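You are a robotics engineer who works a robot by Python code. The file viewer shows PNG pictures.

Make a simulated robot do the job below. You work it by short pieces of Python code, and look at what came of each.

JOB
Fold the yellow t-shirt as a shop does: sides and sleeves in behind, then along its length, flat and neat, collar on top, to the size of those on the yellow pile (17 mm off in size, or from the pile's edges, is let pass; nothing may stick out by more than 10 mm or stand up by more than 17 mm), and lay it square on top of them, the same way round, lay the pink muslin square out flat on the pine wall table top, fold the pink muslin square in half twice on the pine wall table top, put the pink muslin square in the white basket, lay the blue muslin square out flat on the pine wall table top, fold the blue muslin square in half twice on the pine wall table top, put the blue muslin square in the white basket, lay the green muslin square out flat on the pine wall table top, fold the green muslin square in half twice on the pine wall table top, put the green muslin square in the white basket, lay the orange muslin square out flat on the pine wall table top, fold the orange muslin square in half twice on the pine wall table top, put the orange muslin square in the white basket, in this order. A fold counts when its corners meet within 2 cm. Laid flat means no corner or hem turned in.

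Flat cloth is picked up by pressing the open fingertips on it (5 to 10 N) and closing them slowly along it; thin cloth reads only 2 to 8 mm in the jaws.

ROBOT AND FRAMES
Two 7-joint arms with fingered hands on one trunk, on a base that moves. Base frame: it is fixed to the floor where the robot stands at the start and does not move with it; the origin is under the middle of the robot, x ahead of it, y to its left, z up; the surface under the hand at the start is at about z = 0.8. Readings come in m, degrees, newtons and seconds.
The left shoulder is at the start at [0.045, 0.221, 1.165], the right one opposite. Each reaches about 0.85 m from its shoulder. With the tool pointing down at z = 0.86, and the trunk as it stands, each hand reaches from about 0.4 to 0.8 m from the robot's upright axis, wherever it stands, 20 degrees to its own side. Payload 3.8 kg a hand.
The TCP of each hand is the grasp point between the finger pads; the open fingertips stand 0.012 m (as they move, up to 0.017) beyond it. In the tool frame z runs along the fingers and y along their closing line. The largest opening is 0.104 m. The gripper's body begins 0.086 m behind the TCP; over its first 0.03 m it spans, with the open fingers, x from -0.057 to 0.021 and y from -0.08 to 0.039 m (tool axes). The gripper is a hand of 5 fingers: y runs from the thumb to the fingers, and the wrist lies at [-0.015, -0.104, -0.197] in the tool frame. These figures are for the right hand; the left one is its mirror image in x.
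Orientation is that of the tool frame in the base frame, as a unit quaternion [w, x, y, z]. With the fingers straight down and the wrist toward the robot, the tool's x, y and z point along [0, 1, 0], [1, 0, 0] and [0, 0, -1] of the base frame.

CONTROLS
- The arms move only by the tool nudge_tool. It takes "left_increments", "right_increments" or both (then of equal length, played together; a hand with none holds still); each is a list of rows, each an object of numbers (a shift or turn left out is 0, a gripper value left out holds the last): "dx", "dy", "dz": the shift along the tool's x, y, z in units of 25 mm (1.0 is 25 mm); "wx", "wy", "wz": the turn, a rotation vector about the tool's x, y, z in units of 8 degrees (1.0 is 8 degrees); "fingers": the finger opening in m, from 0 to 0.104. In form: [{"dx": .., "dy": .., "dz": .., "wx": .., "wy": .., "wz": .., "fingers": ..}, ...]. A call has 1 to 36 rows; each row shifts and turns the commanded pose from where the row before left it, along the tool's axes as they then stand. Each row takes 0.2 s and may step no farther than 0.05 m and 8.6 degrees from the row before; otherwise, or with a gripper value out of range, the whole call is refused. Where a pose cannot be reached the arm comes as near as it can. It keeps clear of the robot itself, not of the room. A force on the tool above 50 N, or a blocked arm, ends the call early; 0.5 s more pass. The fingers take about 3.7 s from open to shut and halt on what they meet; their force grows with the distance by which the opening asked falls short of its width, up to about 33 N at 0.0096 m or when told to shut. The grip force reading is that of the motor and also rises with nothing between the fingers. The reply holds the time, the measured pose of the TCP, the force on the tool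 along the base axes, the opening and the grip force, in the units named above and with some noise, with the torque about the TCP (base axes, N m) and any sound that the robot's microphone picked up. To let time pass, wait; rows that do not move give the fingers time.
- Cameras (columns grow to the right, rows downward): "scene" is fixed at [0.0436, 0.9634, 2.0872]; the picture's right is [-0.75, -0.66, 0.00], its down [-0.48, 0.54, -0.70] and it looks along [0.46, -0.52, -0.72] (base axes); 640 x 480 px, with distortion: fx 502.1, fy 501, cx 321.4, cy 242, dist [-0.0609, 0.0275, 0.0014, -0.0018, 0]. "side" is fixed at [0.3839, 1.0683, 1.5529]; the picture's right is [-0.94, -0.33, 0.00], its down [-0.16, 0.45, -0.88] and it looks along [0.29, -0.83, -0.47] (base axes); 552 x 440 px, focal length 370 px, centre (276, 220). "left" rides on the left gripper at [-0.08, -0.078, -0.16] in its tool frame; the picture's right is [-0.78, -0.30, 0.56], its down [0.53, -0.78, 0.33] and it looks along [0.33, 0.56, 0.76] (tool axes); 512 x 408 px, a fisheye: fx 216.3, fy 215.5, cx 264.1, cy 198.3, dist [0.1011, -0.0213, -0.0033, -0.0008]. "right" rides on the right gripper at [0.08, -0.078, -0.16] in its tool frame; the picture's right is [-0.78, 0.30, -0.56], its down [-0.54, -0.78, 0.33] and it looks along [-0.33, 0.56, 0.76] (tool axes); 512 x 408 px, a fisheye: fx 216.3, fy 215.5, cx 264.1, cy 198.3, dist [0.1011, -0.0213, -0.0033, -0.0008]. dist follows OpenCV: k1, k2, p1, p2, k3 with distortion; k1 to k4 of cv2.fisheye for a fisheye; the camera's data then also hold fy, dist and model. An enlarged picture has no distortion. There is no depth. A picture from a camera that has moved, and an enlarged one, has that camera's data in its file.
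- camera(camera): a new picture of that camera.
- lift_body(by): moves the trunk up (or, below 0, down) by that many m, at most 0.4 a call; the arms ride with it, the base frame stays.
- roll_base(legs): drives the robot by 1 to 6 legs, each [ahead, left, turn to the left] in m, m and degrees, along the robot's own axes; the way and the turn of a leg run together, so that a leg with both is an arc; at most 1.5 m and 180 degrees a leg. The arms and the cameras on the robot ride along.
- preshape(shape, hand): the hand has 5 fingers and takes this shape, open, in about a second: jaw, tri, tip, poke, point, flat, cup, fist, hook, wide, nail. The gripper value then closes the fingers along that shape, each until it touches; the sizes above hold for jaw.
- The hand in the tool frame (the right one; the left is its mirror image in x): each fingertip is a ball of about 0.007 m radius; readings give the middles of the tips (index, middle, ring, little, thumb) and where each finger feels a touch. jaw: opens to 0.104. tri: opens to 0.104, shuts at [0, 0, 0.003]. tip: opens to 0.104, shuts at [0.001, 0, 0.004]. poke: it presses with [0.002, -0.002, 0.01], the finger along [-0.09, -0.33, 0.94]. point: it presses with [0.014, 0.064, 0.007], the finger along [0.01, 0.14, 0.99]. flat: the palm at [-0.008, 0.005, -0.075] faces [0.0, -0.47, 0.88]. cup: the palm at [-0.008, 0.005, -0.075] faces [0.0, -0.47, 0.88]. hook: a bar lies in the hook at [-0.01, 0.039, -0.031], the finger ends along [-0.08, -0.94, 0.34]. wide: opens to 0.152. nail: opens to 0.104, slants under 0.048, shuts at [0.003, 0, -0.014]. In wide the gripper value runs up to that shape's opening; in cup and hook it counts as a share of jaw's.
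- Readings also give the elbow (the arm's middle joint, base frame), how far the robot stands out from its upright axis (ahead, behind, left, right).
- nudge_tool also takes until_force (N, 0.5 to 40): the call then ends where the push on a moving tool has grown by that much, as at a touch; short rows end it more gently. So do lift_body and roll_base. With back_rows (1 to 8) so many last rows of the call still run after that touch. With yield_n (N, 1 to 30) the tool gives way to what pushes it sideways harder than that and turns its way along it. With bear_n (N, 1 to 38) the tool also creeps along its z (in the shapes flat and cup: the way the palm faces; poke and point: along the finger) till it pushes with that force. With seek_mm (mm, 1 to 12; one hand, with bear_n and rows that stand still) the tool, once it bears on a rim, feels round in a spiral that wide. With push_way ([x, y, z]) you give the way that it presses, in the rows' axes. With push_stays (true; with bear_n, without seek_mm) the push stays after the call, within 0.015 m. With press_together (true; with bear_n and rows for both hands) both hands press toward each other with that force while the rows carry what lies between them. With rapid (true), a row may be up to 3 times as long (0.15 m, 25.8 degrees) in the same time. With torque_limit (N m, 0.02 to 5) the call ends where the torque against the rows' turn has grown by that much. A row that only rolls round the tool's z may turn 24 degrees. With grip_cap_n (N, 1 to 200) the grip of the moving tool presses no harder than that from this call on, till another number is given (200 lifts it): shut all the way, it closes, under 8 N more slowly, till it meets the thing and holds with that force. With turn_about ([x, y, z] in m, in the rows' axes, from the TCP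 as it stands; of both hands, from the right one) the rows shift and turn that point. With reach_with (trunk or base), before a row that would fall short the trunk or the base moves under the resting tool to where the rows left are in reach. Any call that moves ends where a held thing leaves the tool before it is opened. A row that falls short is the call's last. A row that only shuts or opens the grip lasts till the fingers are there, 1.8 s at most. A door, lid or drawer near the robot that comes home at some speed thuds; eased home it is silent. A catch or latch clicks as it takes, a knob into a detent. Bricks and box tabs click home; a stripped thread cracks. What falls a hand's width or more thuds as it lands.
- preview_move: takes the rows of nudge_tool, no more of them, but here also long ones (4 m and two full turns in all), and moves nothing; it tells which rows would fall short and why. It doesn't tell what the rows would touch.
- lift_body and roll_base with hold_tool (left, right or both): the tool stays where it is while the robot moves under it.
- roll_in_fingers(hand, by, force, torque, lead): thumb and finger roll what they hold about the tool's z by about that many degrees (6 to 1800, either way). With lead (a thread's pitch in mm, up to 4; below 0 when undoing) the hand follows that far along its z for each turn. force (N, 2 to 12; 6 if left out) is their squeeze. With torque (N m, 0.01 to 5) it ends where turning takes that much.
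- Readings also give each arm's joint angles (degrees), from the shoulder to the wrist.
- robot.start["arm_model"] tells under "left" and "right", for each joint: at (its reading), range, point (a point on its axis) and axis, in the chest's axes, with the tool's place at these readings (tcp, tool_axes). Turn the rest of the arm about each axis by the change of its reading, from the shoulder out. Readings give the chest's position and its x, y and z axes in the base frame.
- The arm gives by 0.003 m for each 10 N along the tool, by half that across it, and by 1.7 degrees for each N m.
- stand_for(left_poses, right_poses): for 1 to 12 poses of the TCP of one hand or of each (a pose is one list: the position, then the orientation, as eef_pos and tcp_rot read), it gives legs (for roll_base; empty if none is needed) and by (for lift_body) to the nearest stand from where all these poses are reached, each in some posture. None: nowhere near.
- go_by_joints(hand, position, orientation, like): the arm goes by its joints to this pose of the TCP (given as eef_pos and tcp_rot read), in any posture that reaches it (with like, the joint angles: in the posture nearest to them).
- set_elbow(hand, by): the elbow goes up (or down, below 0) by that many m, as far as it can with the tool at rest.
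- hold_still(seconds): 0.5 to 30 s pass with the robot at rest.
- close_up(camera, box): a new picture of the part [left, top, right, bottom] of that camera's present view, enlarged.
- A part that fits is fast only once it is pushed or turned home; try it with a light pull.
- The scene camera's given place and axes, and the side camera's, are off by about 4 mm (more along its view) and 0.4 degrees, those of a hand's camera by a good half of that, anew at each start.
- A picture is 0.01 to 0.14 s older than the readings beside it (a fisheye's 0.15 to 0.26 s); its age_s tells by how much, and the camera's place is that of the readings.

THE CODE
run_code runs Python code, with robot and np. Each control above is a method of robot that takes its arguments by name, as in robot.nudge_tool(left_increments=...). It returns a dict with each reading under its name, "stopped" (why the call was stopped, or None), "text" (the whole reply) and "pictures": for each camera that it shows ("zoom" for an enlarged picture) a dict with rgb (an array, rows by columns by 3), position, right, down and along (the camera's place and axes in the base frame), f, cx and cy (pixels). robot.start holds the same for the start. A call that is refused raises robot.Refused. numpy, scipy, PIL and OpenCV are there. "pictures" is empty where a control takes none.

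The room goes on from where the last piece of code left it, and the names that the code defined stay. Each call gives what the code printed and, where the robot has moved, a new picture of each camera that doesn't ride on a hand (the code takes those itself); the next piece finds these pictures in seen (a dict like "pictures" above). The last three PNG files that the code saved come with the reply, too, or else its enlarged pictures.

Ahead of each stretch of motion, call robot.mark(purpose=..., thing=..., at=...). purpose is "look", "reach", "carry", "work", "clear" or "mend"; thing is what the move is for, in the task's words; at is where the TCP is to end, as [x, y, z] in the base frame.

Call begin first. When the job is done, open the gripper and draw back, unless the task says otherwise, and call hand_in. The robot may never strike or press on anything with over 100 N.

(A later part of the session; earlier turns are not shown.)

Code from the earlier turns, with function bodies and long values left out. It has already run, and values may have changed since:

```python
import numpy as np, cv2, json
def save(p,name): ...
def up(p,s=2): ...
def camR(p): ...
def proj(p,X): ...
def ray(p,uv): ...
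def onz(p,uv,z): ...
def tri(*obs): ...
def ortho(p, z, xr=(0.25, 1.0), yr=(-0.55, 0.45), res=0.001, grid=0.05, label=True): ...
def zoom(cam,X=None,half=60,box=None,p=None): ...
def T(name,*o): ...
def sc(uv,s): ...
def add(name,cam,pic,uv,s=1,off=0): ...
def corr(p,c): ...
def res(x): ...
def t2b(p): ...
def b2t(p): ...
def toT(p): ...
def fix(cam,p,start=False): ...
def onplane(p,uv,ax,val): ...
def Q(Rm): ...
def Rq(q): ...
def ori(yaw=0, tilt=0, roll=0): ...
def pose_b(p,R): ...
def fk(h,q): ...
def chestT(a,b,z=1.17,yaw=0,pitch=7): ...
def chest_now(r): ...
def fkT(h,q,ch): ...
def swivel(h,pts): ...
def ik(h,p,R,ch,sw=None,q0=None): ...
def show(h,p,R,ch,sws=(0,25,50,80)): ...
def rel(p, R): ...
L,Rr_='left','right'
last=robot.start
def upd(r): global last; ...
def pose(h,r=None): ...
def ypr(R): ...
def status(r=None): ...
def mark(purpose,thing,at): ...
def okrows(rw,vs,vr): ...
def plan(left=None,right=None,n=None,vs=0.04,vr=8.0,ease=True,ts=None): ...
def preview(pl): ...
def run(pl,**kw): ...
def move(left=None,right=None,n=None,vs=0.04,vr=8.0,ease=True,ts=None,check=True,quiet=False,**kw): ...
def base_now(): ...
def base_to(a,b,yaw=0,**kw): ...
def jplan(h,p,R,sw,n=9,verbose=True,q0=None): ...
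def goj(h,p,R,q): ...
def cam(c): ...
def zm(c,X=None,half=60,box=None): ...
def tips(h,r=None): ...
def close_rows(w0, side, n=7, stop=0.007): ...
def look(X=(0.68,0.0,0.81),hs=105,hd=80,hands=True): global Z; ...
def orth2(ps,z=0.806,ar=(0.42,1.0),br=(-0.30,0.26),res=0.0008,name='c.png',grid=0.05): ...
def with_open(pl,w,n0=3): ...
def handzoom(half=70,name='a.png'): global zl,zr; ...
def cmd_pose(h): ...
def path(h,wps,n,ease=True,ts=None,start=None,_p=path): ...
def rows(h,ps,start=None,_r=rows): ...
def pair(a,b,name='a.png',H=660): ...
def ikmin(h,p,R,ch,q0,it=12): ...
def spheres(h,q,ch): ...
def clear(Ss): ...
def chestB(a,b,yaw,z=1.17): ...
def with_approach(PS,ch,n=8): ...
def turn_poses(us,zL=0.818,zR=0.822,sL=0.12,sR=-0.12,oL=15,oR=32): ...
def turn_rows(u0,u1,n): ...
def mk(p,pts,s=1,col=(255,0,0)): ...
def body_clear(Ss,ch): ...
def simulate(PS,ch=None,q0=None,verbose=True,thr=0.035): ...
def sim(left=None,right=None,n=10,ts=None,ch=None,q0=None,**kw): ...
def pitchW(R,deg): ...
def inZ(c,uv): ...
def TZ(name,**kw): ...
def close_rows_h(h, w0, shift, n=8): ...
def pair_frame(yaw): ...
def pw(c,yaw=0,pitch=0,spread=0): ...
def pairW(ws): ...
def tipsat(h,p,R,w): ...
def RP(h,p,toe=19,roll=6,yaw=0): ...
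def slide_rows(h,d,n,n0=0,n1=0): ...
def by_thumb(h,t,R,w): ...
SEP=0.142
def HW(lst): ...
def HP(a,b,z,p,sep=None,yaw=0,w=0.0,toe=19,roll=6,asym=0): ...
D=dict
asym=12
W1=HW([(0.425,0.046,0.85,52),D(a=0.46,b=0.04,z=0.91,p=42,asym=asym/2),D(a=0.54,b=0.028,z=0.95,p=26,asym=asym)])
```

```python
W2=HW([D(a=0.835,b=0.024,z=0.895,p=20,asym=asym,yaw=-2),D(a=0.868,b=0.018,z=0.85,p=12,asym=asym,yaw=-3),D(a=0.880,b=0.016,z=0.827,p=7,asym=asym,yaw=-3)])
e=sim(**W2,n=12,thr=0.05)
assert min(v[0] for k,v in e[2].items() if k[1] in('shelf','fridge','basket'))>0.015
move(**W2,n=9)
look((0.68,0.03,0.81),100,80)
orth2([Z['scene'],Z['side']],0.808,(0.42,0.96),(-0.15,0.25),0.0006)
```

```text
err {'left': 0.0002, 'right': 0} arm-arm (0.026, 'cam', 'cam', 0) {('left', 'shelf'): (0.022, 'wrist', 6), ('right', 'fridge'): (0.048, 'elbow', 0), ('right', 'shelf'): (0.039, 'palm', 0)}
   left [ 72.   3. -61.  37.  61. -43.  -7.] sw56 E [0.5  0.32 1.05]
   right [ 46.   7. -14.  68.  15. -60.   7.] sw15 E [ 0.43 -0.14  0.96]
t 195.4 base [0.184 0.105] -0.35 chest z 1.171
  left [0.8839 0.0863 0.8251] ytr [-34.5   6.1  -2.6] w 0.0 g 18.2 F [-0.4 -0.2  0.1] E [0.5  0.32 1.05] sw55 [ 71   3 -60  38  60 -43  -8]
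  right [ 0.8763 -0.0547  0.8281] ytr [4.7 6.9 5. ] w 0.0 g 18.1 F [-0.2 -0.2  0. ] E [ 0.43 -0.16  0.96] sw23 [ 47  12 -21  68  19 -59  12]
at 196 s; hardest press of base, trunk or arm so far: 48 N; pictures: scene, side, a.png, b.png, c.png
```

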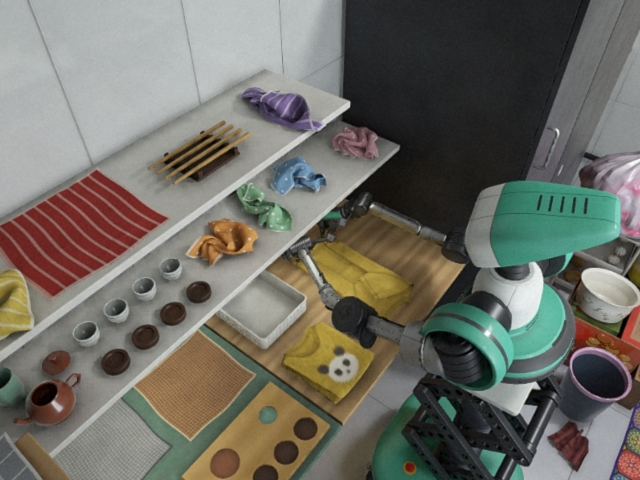

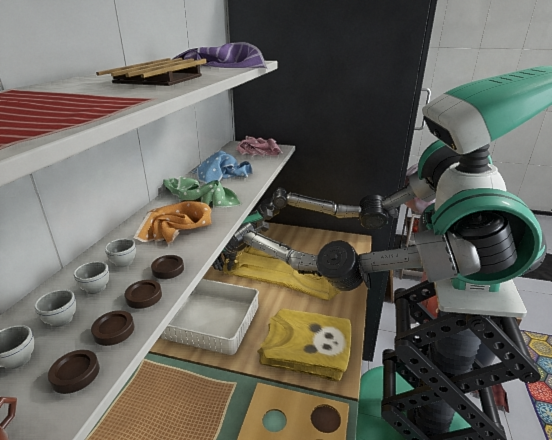

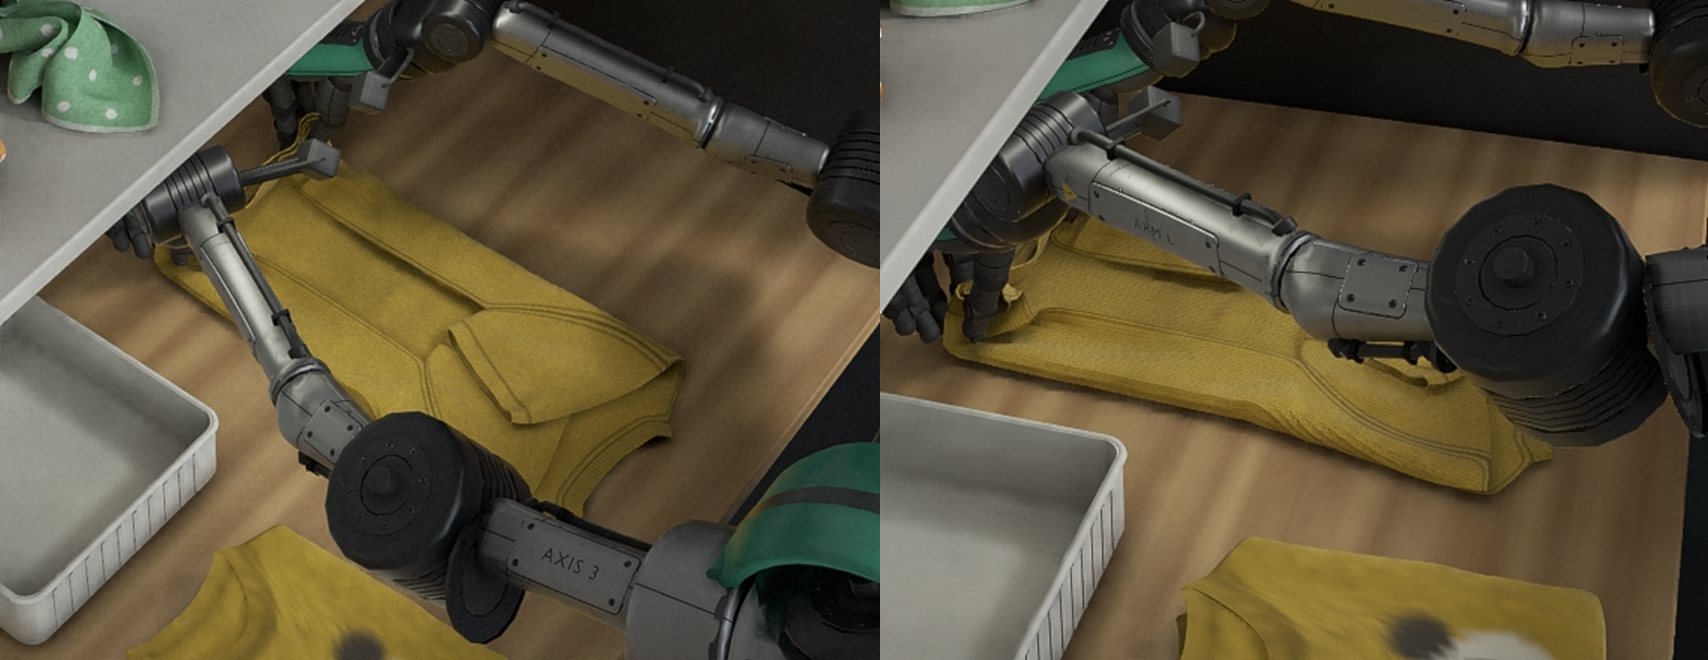

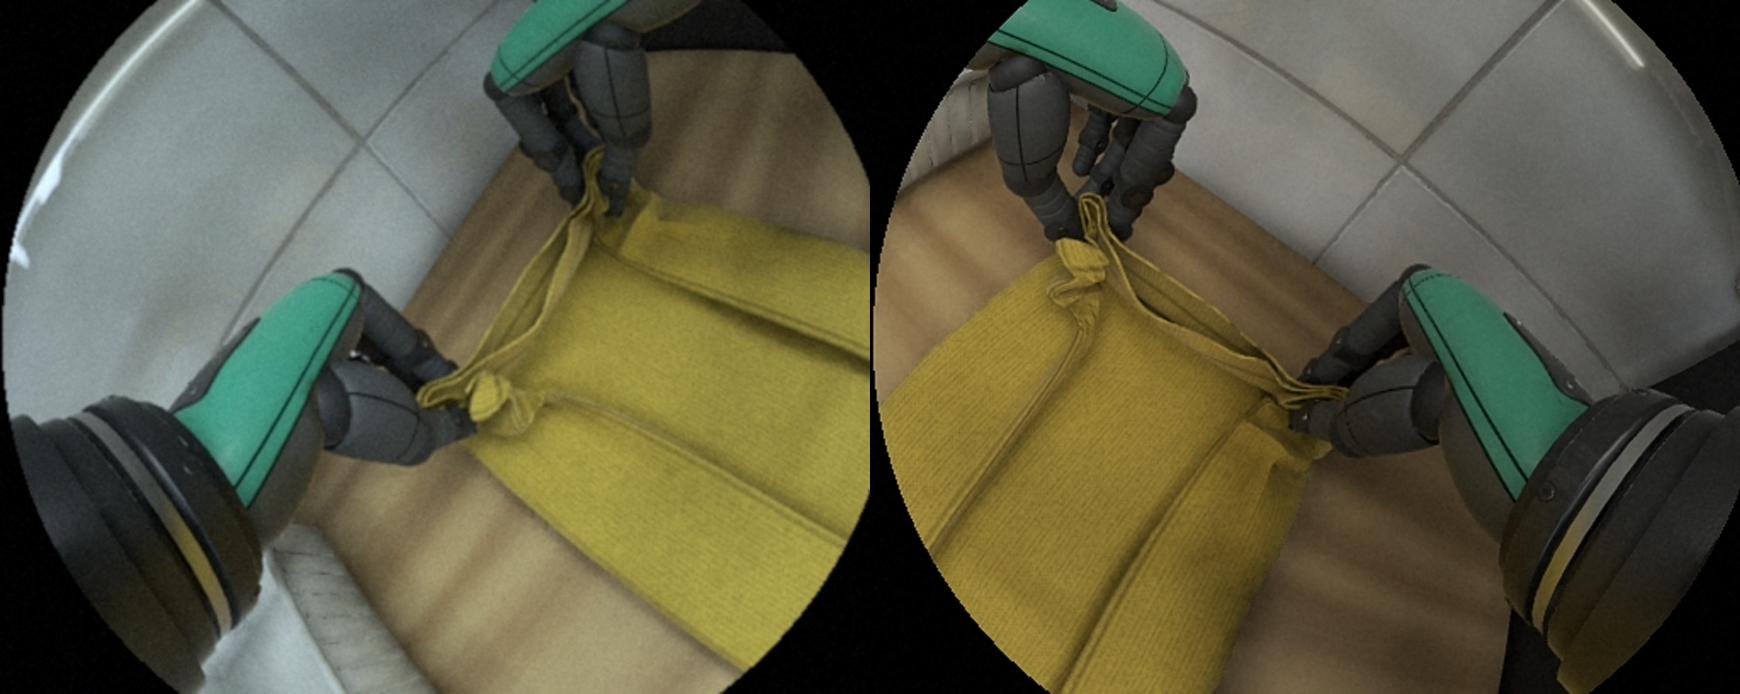

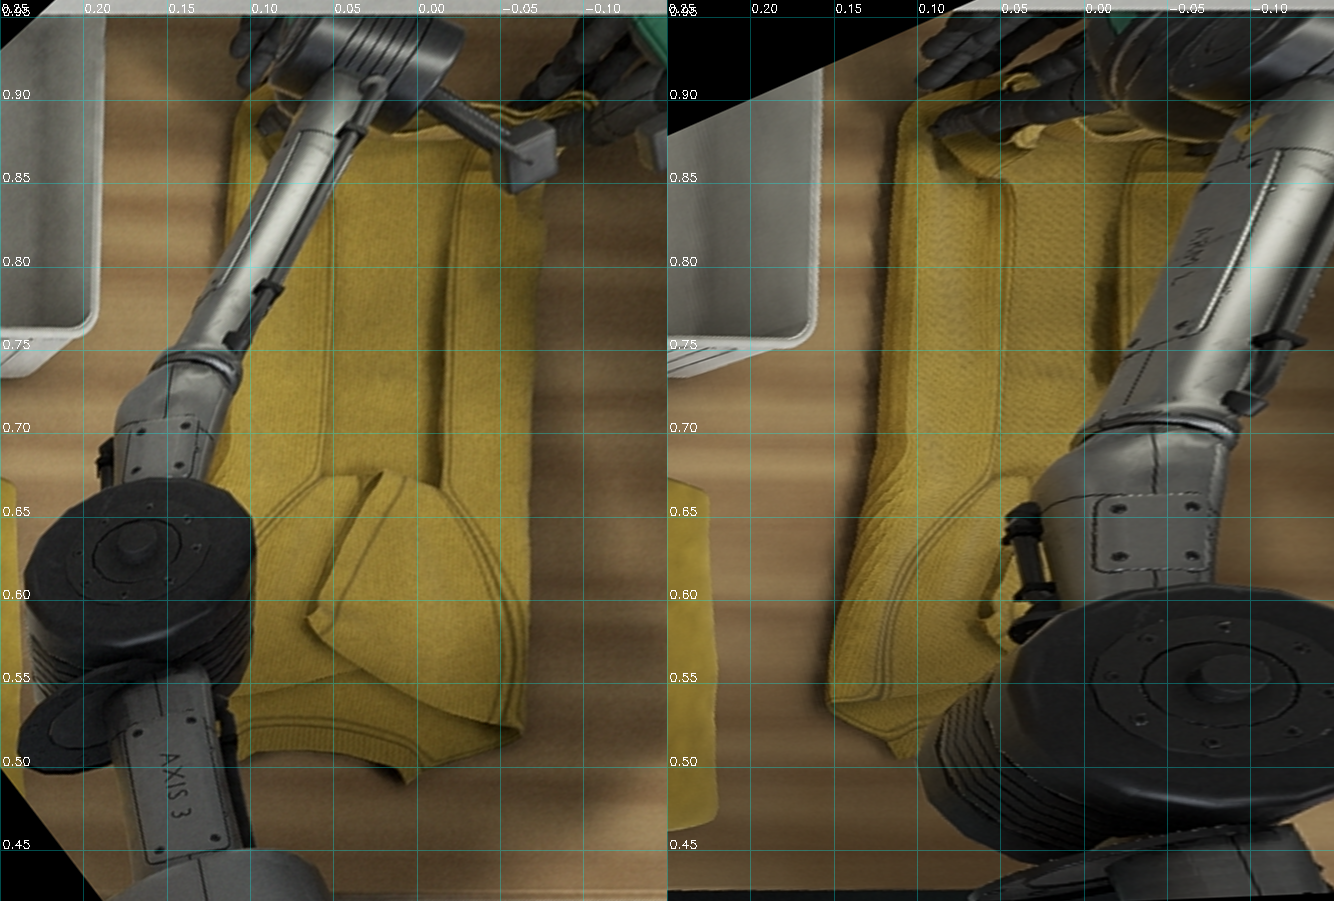

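```python
def thumb_of(h): return tips(h)[4]
def curR(h): return cmd_pose(h)[1]
W={}
for h in(L,Rr_):
    p,R=cmd_pose(h); t=p+R@np.array([0,-0.010,0.002])
    R2=pitchW(R,12); t2=t+[0.004,0,0.0]
    W[h]=[by_thumb(h,t2,R2,0.042)]
e=sim(**W,n=4,thr=0.05)
move(**W,n=8,ease=False)
look((0.85,0.02,0.81),60,50)
```

```text
err {'left': 0, 'right': 0} arm-arm (0.016, 'cam', 'cam', 3) {}
   left [ 68.   5. -63.  45.  49. -32.   0.] sw57 E [0.49 0.33 1.04]
   right [ 43.  12. -20.  70.  15. -46.  13.] sw23 E [ 0.42 -0.17  0.95]
t 197.7 base [0.184 0.105] -0.35 chest z 1.171
  left [0.9021 0.0762 0.8315] ytr [-34.3  15.9   4.3] w 0.0416 g 0.1 F [-0.4  0.   0. ] E [0.49 0.33 1.04] sw56 [ 68   5 -62  45  49 -33   0]
  right [ 0.8977 -0.0535  0.8353] ytr [ 5.5 18.7  4. ] w 0.0409 g 0.1 F [-0.1 -0.6  0. ] E [ 0.42 -0.17  0.95] sw23 [ 43  12 -20  70  15 -46  13]
at 198 s; hardest press of base, trunk or arm so far: 48 N; pictures: scene, side, a.png, b.png
```

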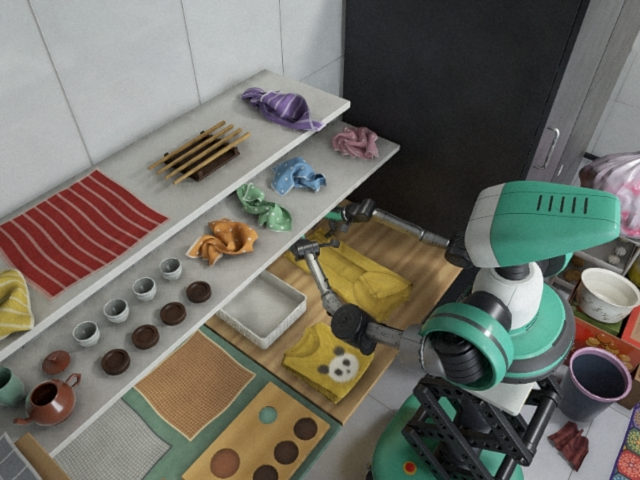

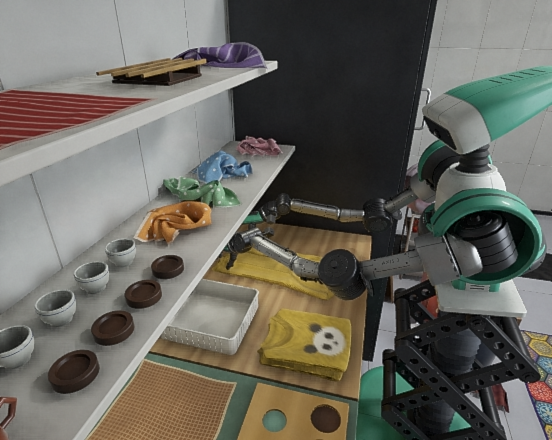

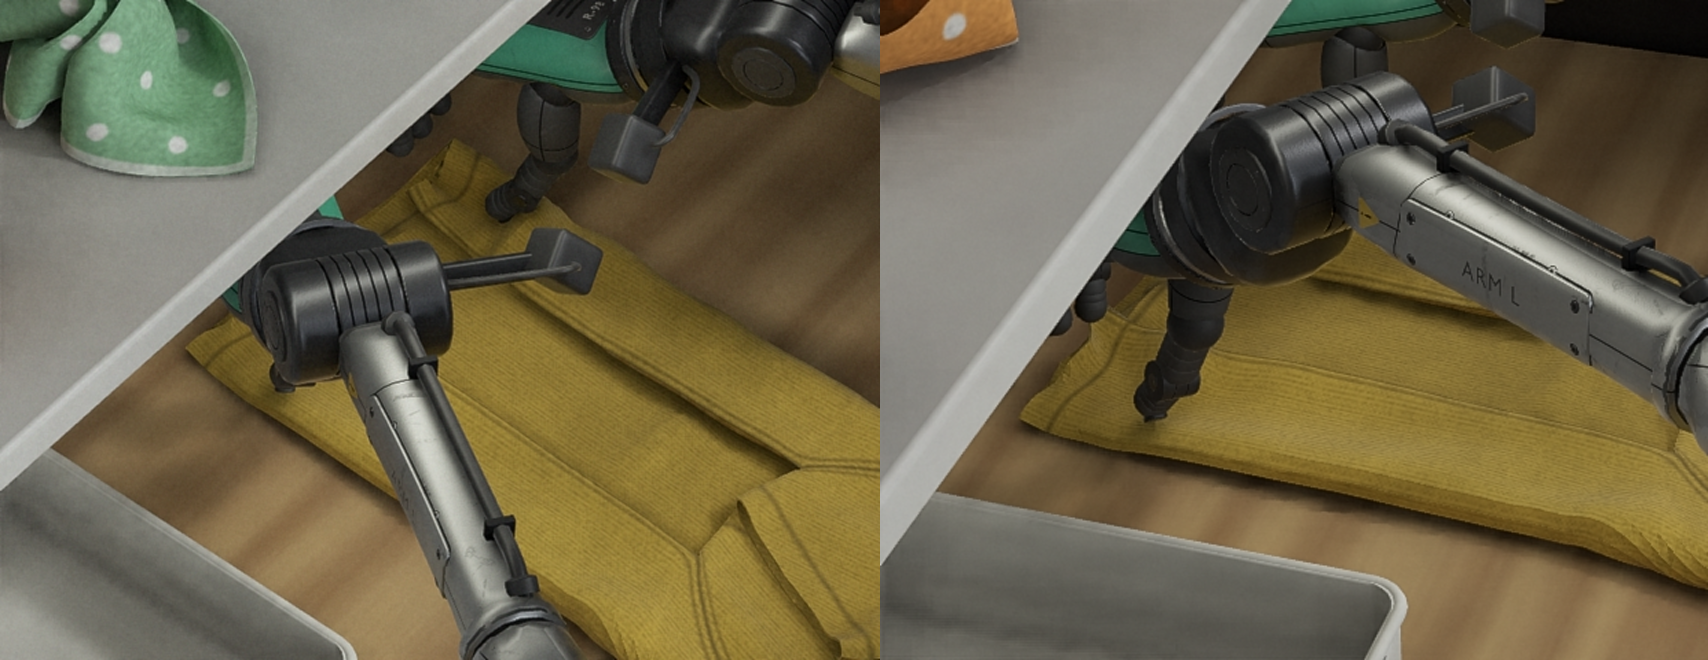

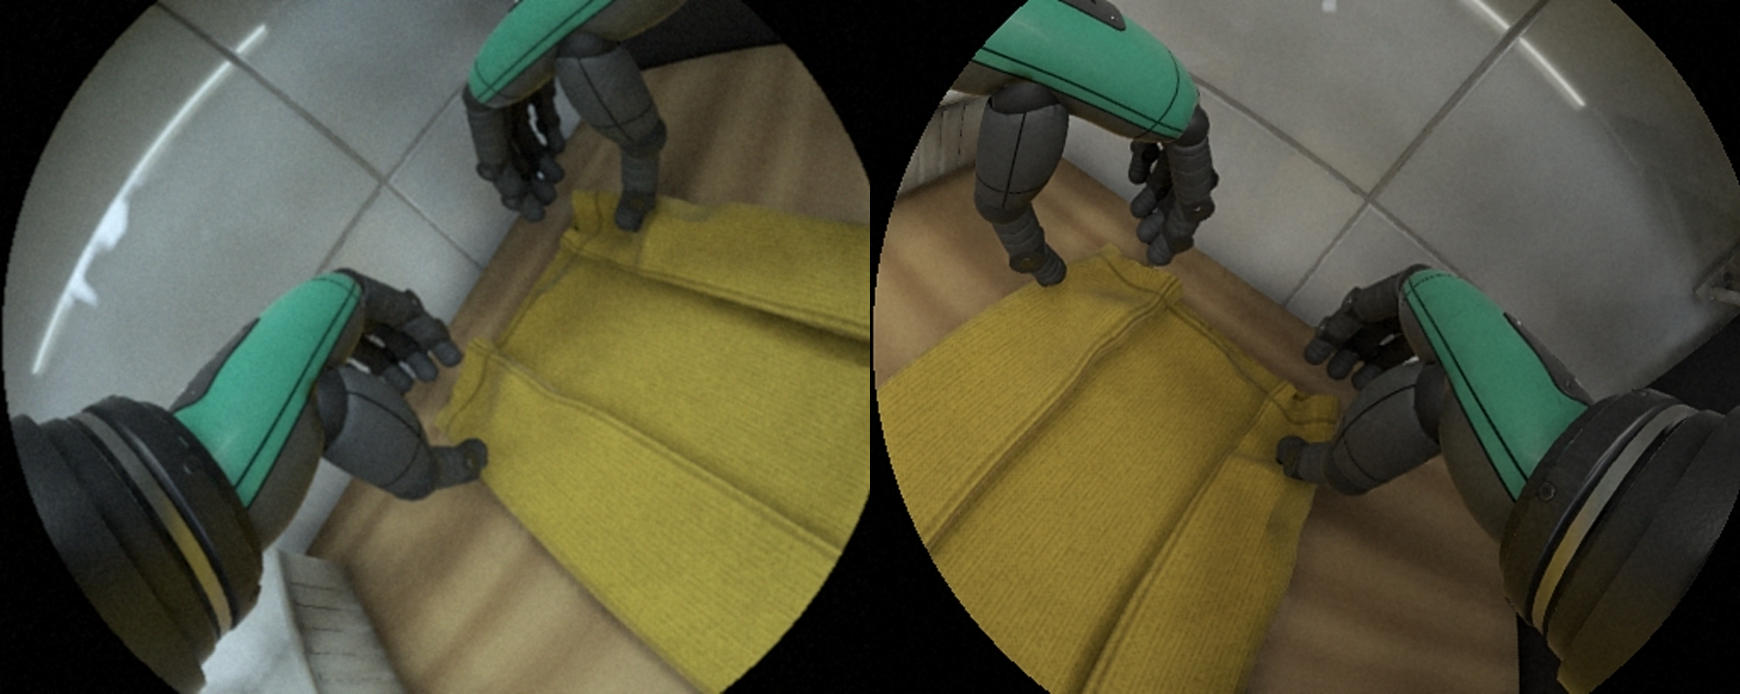

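```python
TZ('hemL corner',scene=(187,350),side=(1022,418),right=(1107,245))
TZ('hemR corner',scene=(457,140),left=(574,192))
TZ('flapL corner',left=(477,342),right=(1178,284))
TZ('flapR corner',scene=(408,187),left=(560,238),right=(1287,383))
TZ('flapL edge',left=(575,402),right=(1108,342))
Zs=zm('scene',(0.70,0.03,0.81),110); Zd=zm('side',(0.70,0.03,0.81),85)
orth2([Z['left'],Z['right'],Zs],0.81,(0.46,0.98),(-0.13,0.20),0.0006)
```

```text
hemL corner [0.9412 0.1001 0.8063] [array([ 0.9, -0. ]), array([-0.3,  0.4]), array([-0. , -0.2])]
hemR corner [ 0.9137 -0.0747  0.8276] [array([ 1.1, -0.6]), array([-0.3,  0.7])]
flapL corner [0.9184 0.0405 0.8309] [array([-1.7, -0.7]), array([-0.8,  1.7])]
flapR corner [ 0.9197 -0.0447  0.8147] [array([ 2.8, -0.3]), array([-2.,  2.]), array([1.1, 0.9])]
flapL edge [0.8551 0.0461 0.8247] [array([-10.7,  -7. ]), array([-8.1, 10.2])]
at 198 s; hardest press of base, trunk or arm so far: 48 N; pictures: c.png
```

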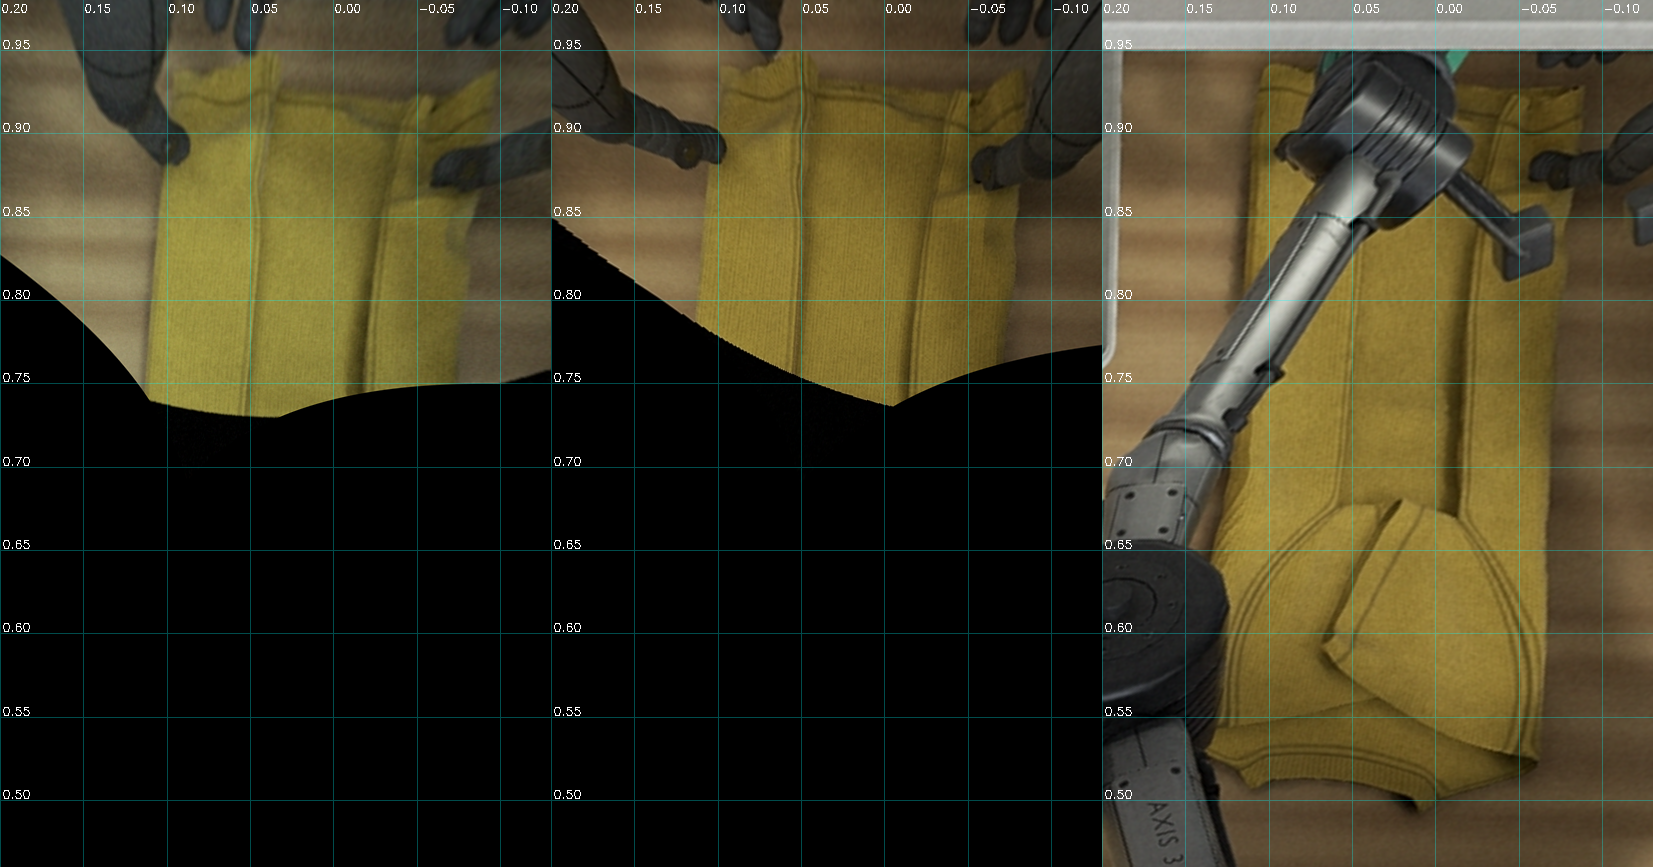

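```python
print(onz(Zs,np.array([0,0]),0.8) if 0 else '')
for yw,tl,rl in ((-26,0.8,0),(-26,-5,0),(-40,0.8,0),(-15,0.8,0)):
    print(yw,tl,rl)
    R=ori(yw,tl,rl)
    e=sim(left=[((0.86,0.08,0.865),ori(-32,14,2),0.04),((0.70,0.05,0.885),ori(yw,5,0),0.036),((0.614,0.025,0.86),R,0.034),((0.614,0.025,0.82),R,0.034),((0.62,0.04,0.87),R,0),((0.63,0.075,0.83),R,0)],n=20)
```

```text
-26 0.8 0
err {'left': 0.0001} arm-arm (0.017, 'palm', 'cam', 6) {('left', 'shelf'): (0.029, 'wrist', 2)}
   left [ 51.  28. -68. 113.  24. -76.  48.] sw55 E [0.42 0.44 0.98]
-26 -5 0
err {'left': 0.0001} arm-arm (0.017, 'palm', 'cam', 6) {('left', 'shelf'): (0.029, 'wrist', 2)}
   left [ 52.  25. -67. 109.  30. -80.  45.] sw55 E [0.43 0.43 0.98]
-40 0.8 0
err {'left': 0.0001} arm-arm (0.016, 'palm', 'cam', 7) {('left', 'shelf'): (0.027, 'wrist', 3)}
   left [ 53.  31. -68. 112.  34. -67.  33.] sw59 E [0.43 0.46 0.99]
-15 0.8 0
err {'left': 0.0001} arm-arm (0.017, 'palm', 'cam', 6) {('left', 'shelf'): (0.03, 'wrist', 2)}
   left [ 49.  24. -68. 113.  17. -83.  58.] sw52 E [0.42 0.42 0.97]
at 198 s; hardest press of base, trunk or arm so far: 48 N; pictures: none, as the robot has not moved
```

```python
Rs=ori(-28,0.8,0)
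WL=[((0.87,0.088,0.858),ori(-33,16,2),0.04),((0.74,0.085,0.885),ori(-30,8,0),0.036),((0.63,0.035,0.87),Rs,0.034),((0.614,0.025,0.85),Rs,0.034)]
pR,RR_=cmd_pose(Rr_)
WR=[(pR+[-0.008,-0.012,0.03],RR_,0.042)]*4
e=sim(left=WL,right=WR,n=20)
mark('mend','right sleeve of the yellow t-shirt: pull it further in',(0.614,0.025,0.82))
move(left=WL,right=WR,n=12)
look((0.62,0.03,0.81),70,55)
orth2([Z['left'],Z['scene']],0.813,(0.46,0.80),(-0.13,0.20),0.0005)
print(tips(L).round(3))
```

```text
err {'left': 0.0001, 'right': 0.0001} arm-arm (0.025, 'cam', 'cam', 0) {('left', 'shelf'): (0.032, 'wrist', 4)}
   left [ 53.  19. -69. 111.  23. -81.  49.] sw52 E [0.44 0.4  0.98]
   right [ 43.  14. -19.  76.  17. -51.  13.] sw23 E [ 0.42 -0.18  0.95]
t 201.2 base [0.184 0.105] -0.35 chest z 1.171
  left [0.6135 0.0245 0.8492] ytr [-28.    0.7  -0. ] w 0.0353 g 0.1 F [-0.1  0.1  0.1] E [0.44 0.4  0.98] sw53 [ 54  20 -70 111  23 -80  50]
  right [ 0.8894 -0.0659  0.8656] ytr [ 5.5 18.7  4. ] w 0.0423 g 0.2 F [ 0.1 -0.4 -0.1] E [ 0.42 -0.18  0.95] sw23 [ 43  14 -19  76  17 -51  13]
[[0.633 0.008 0.845]
 [0.64  0.023 0.845]
 [0.648 0.037 0.849]
 [0.657 0.049 0.862]
 [0.592 0.037 0.846]]
at 201 s; hardest press of base, trunk or arm so far: 48 N; pictures: scene, side, a.png, b.png, c.png
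```

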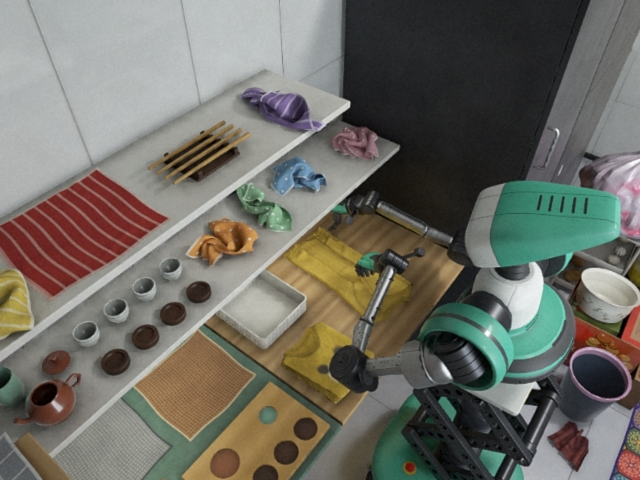

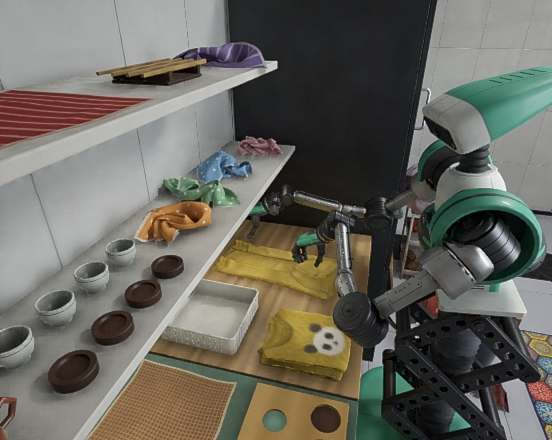

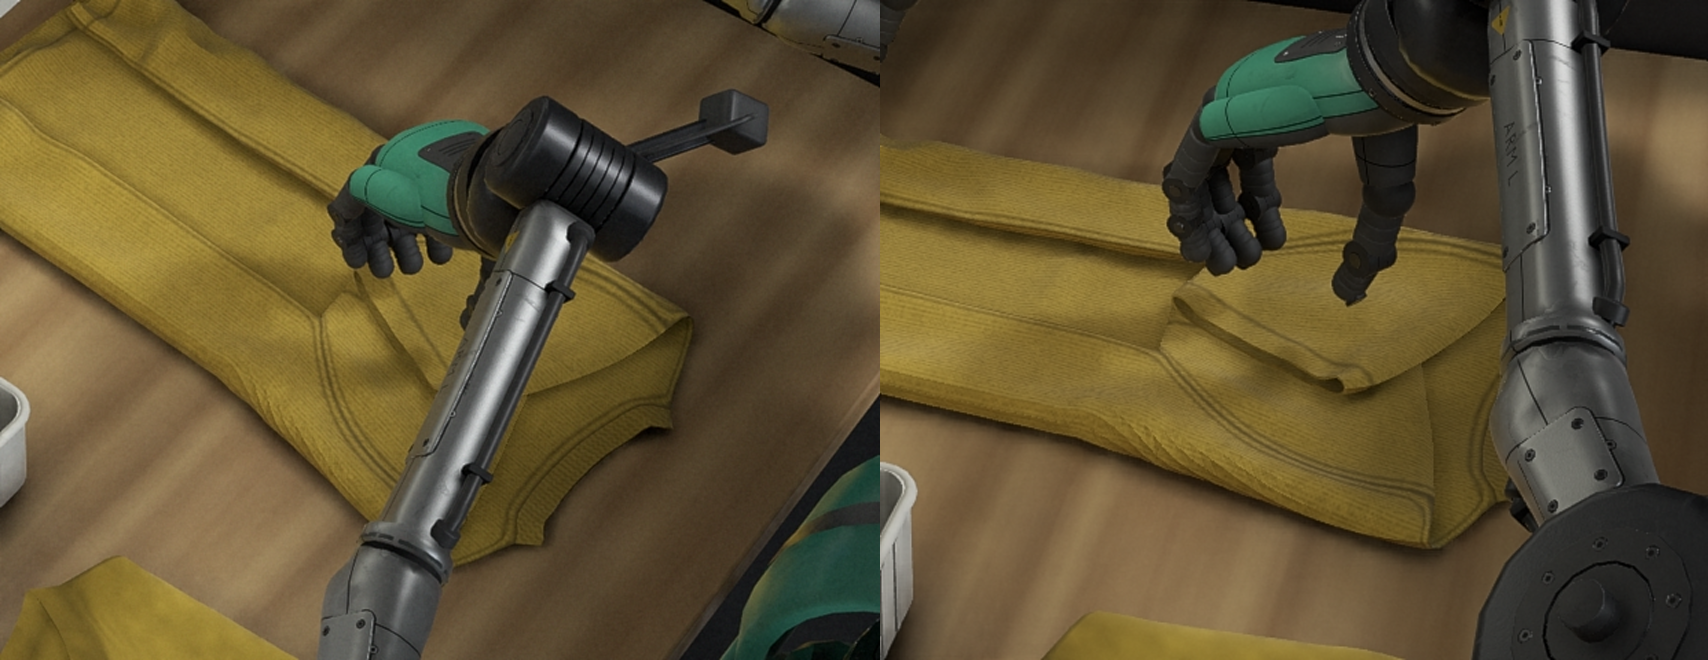

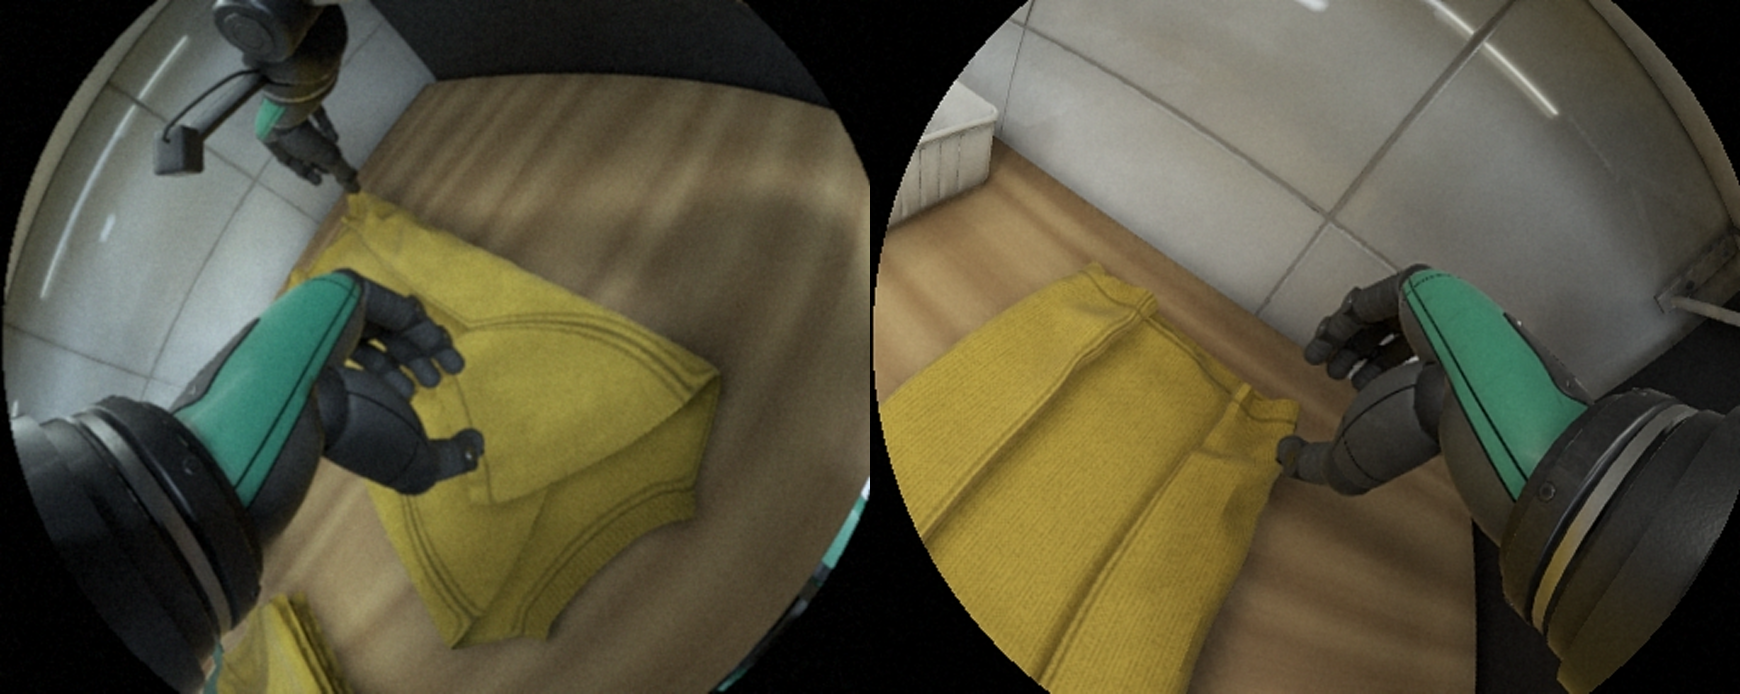

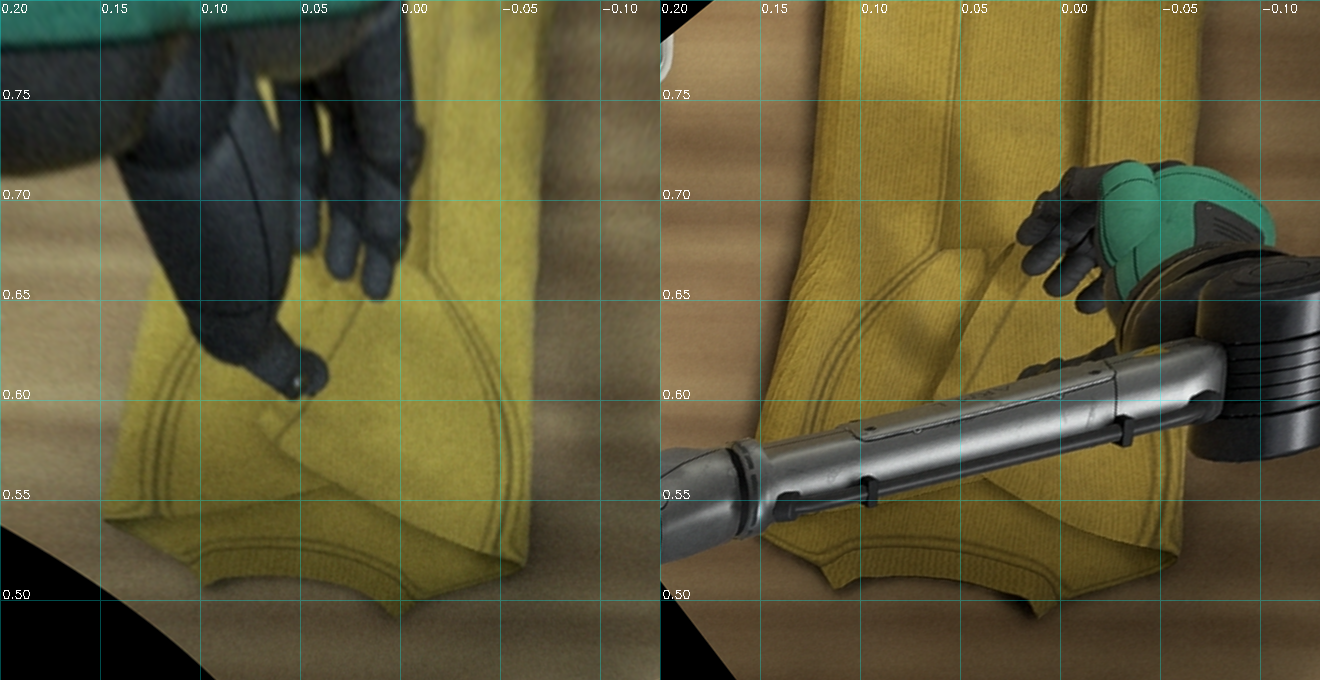

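```python
move(left=[((0.613,0.026,0.820),Rs,0.034)],n=3,quiet=True)
run({'left_increments':[{}]*5},bear_n=6); status()
run({'left_increments':close_rows(0.034,-0.3)},bear_n=5.5,grip_cap_n=14); status()
p,R=cmd_pose(L)
move(left=[((p[0]+0.002,p[1]+0.004,0.855),Rs,0.0)],n=4)
look((0.62,0.03,0.81),70,55)
```

```text
t 203.7 base [0.184 0.105] -0.35 chest z 1.171
  left [0.6139 0.0258 0.8141] ytr [-28.    0.9  -0.1] w 0.0297 g 2.4 F [ 0.7 -0.6  5. ] E [0.43 0.4  0.97] sw53 [ 51  20 -72 108  20 -76  50]
  right [ 0.8892 -0.0659  0.8655] ytr [ 5.5 18.7  4. ] w 0.0423 g 0.0 F [ 0.  -0.7  0. ] E [ 0.42 -0.18  0.95] sw23 [ 43  14 -19  76  17 -51  13]
t 206.4 base [0.184 0.105] -0.35 chest z 1.171
  left [0.6107 0.0272 0.8137] ytr [-28.    1.   -0.1] w 0.0154 g 13.7 F [ 1.3 -1.2  5.6] E [0.43 0.4  0.97] sw52 [ 50  21 -72 109  19 -76  50]
  right [ 0.8892 -0.066   0.8656] ytr [ 5.5 18.7  4. ] w 0.0423 g 0.0 F [ 0.2 -0.6 -0.1] E [ 0.42 -0.18  0.95] sw23 [ 43  14 -19  76  17 -51  13]
t 207.8 base [0.184 0.105] -0.35 chest z 1.171
  left [0.6122 0.0314 0.8552] ytr [-28.    0.8  -0.1] w 0.0115 g 13.8 F [ 0.2 -0.  -0.5] E [0.44 0.4  0.98] sw52 [ 53  21 -69 113  23 -81  49]
  right [ 0.8894 -0.0659  0.8656] ytr [ 5.5 18.7  4. ] w 0.0423 g 0.1 F [ 0.2 -0.6  0. ] E [ 0.42 -0.18  0.95] sw23 [ 43  14 -19  76  17 -51  13]
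at 208 s; hardest press of base, trunk or arm so far: 48 N; pictures: scene, side, a.png, b.png
```

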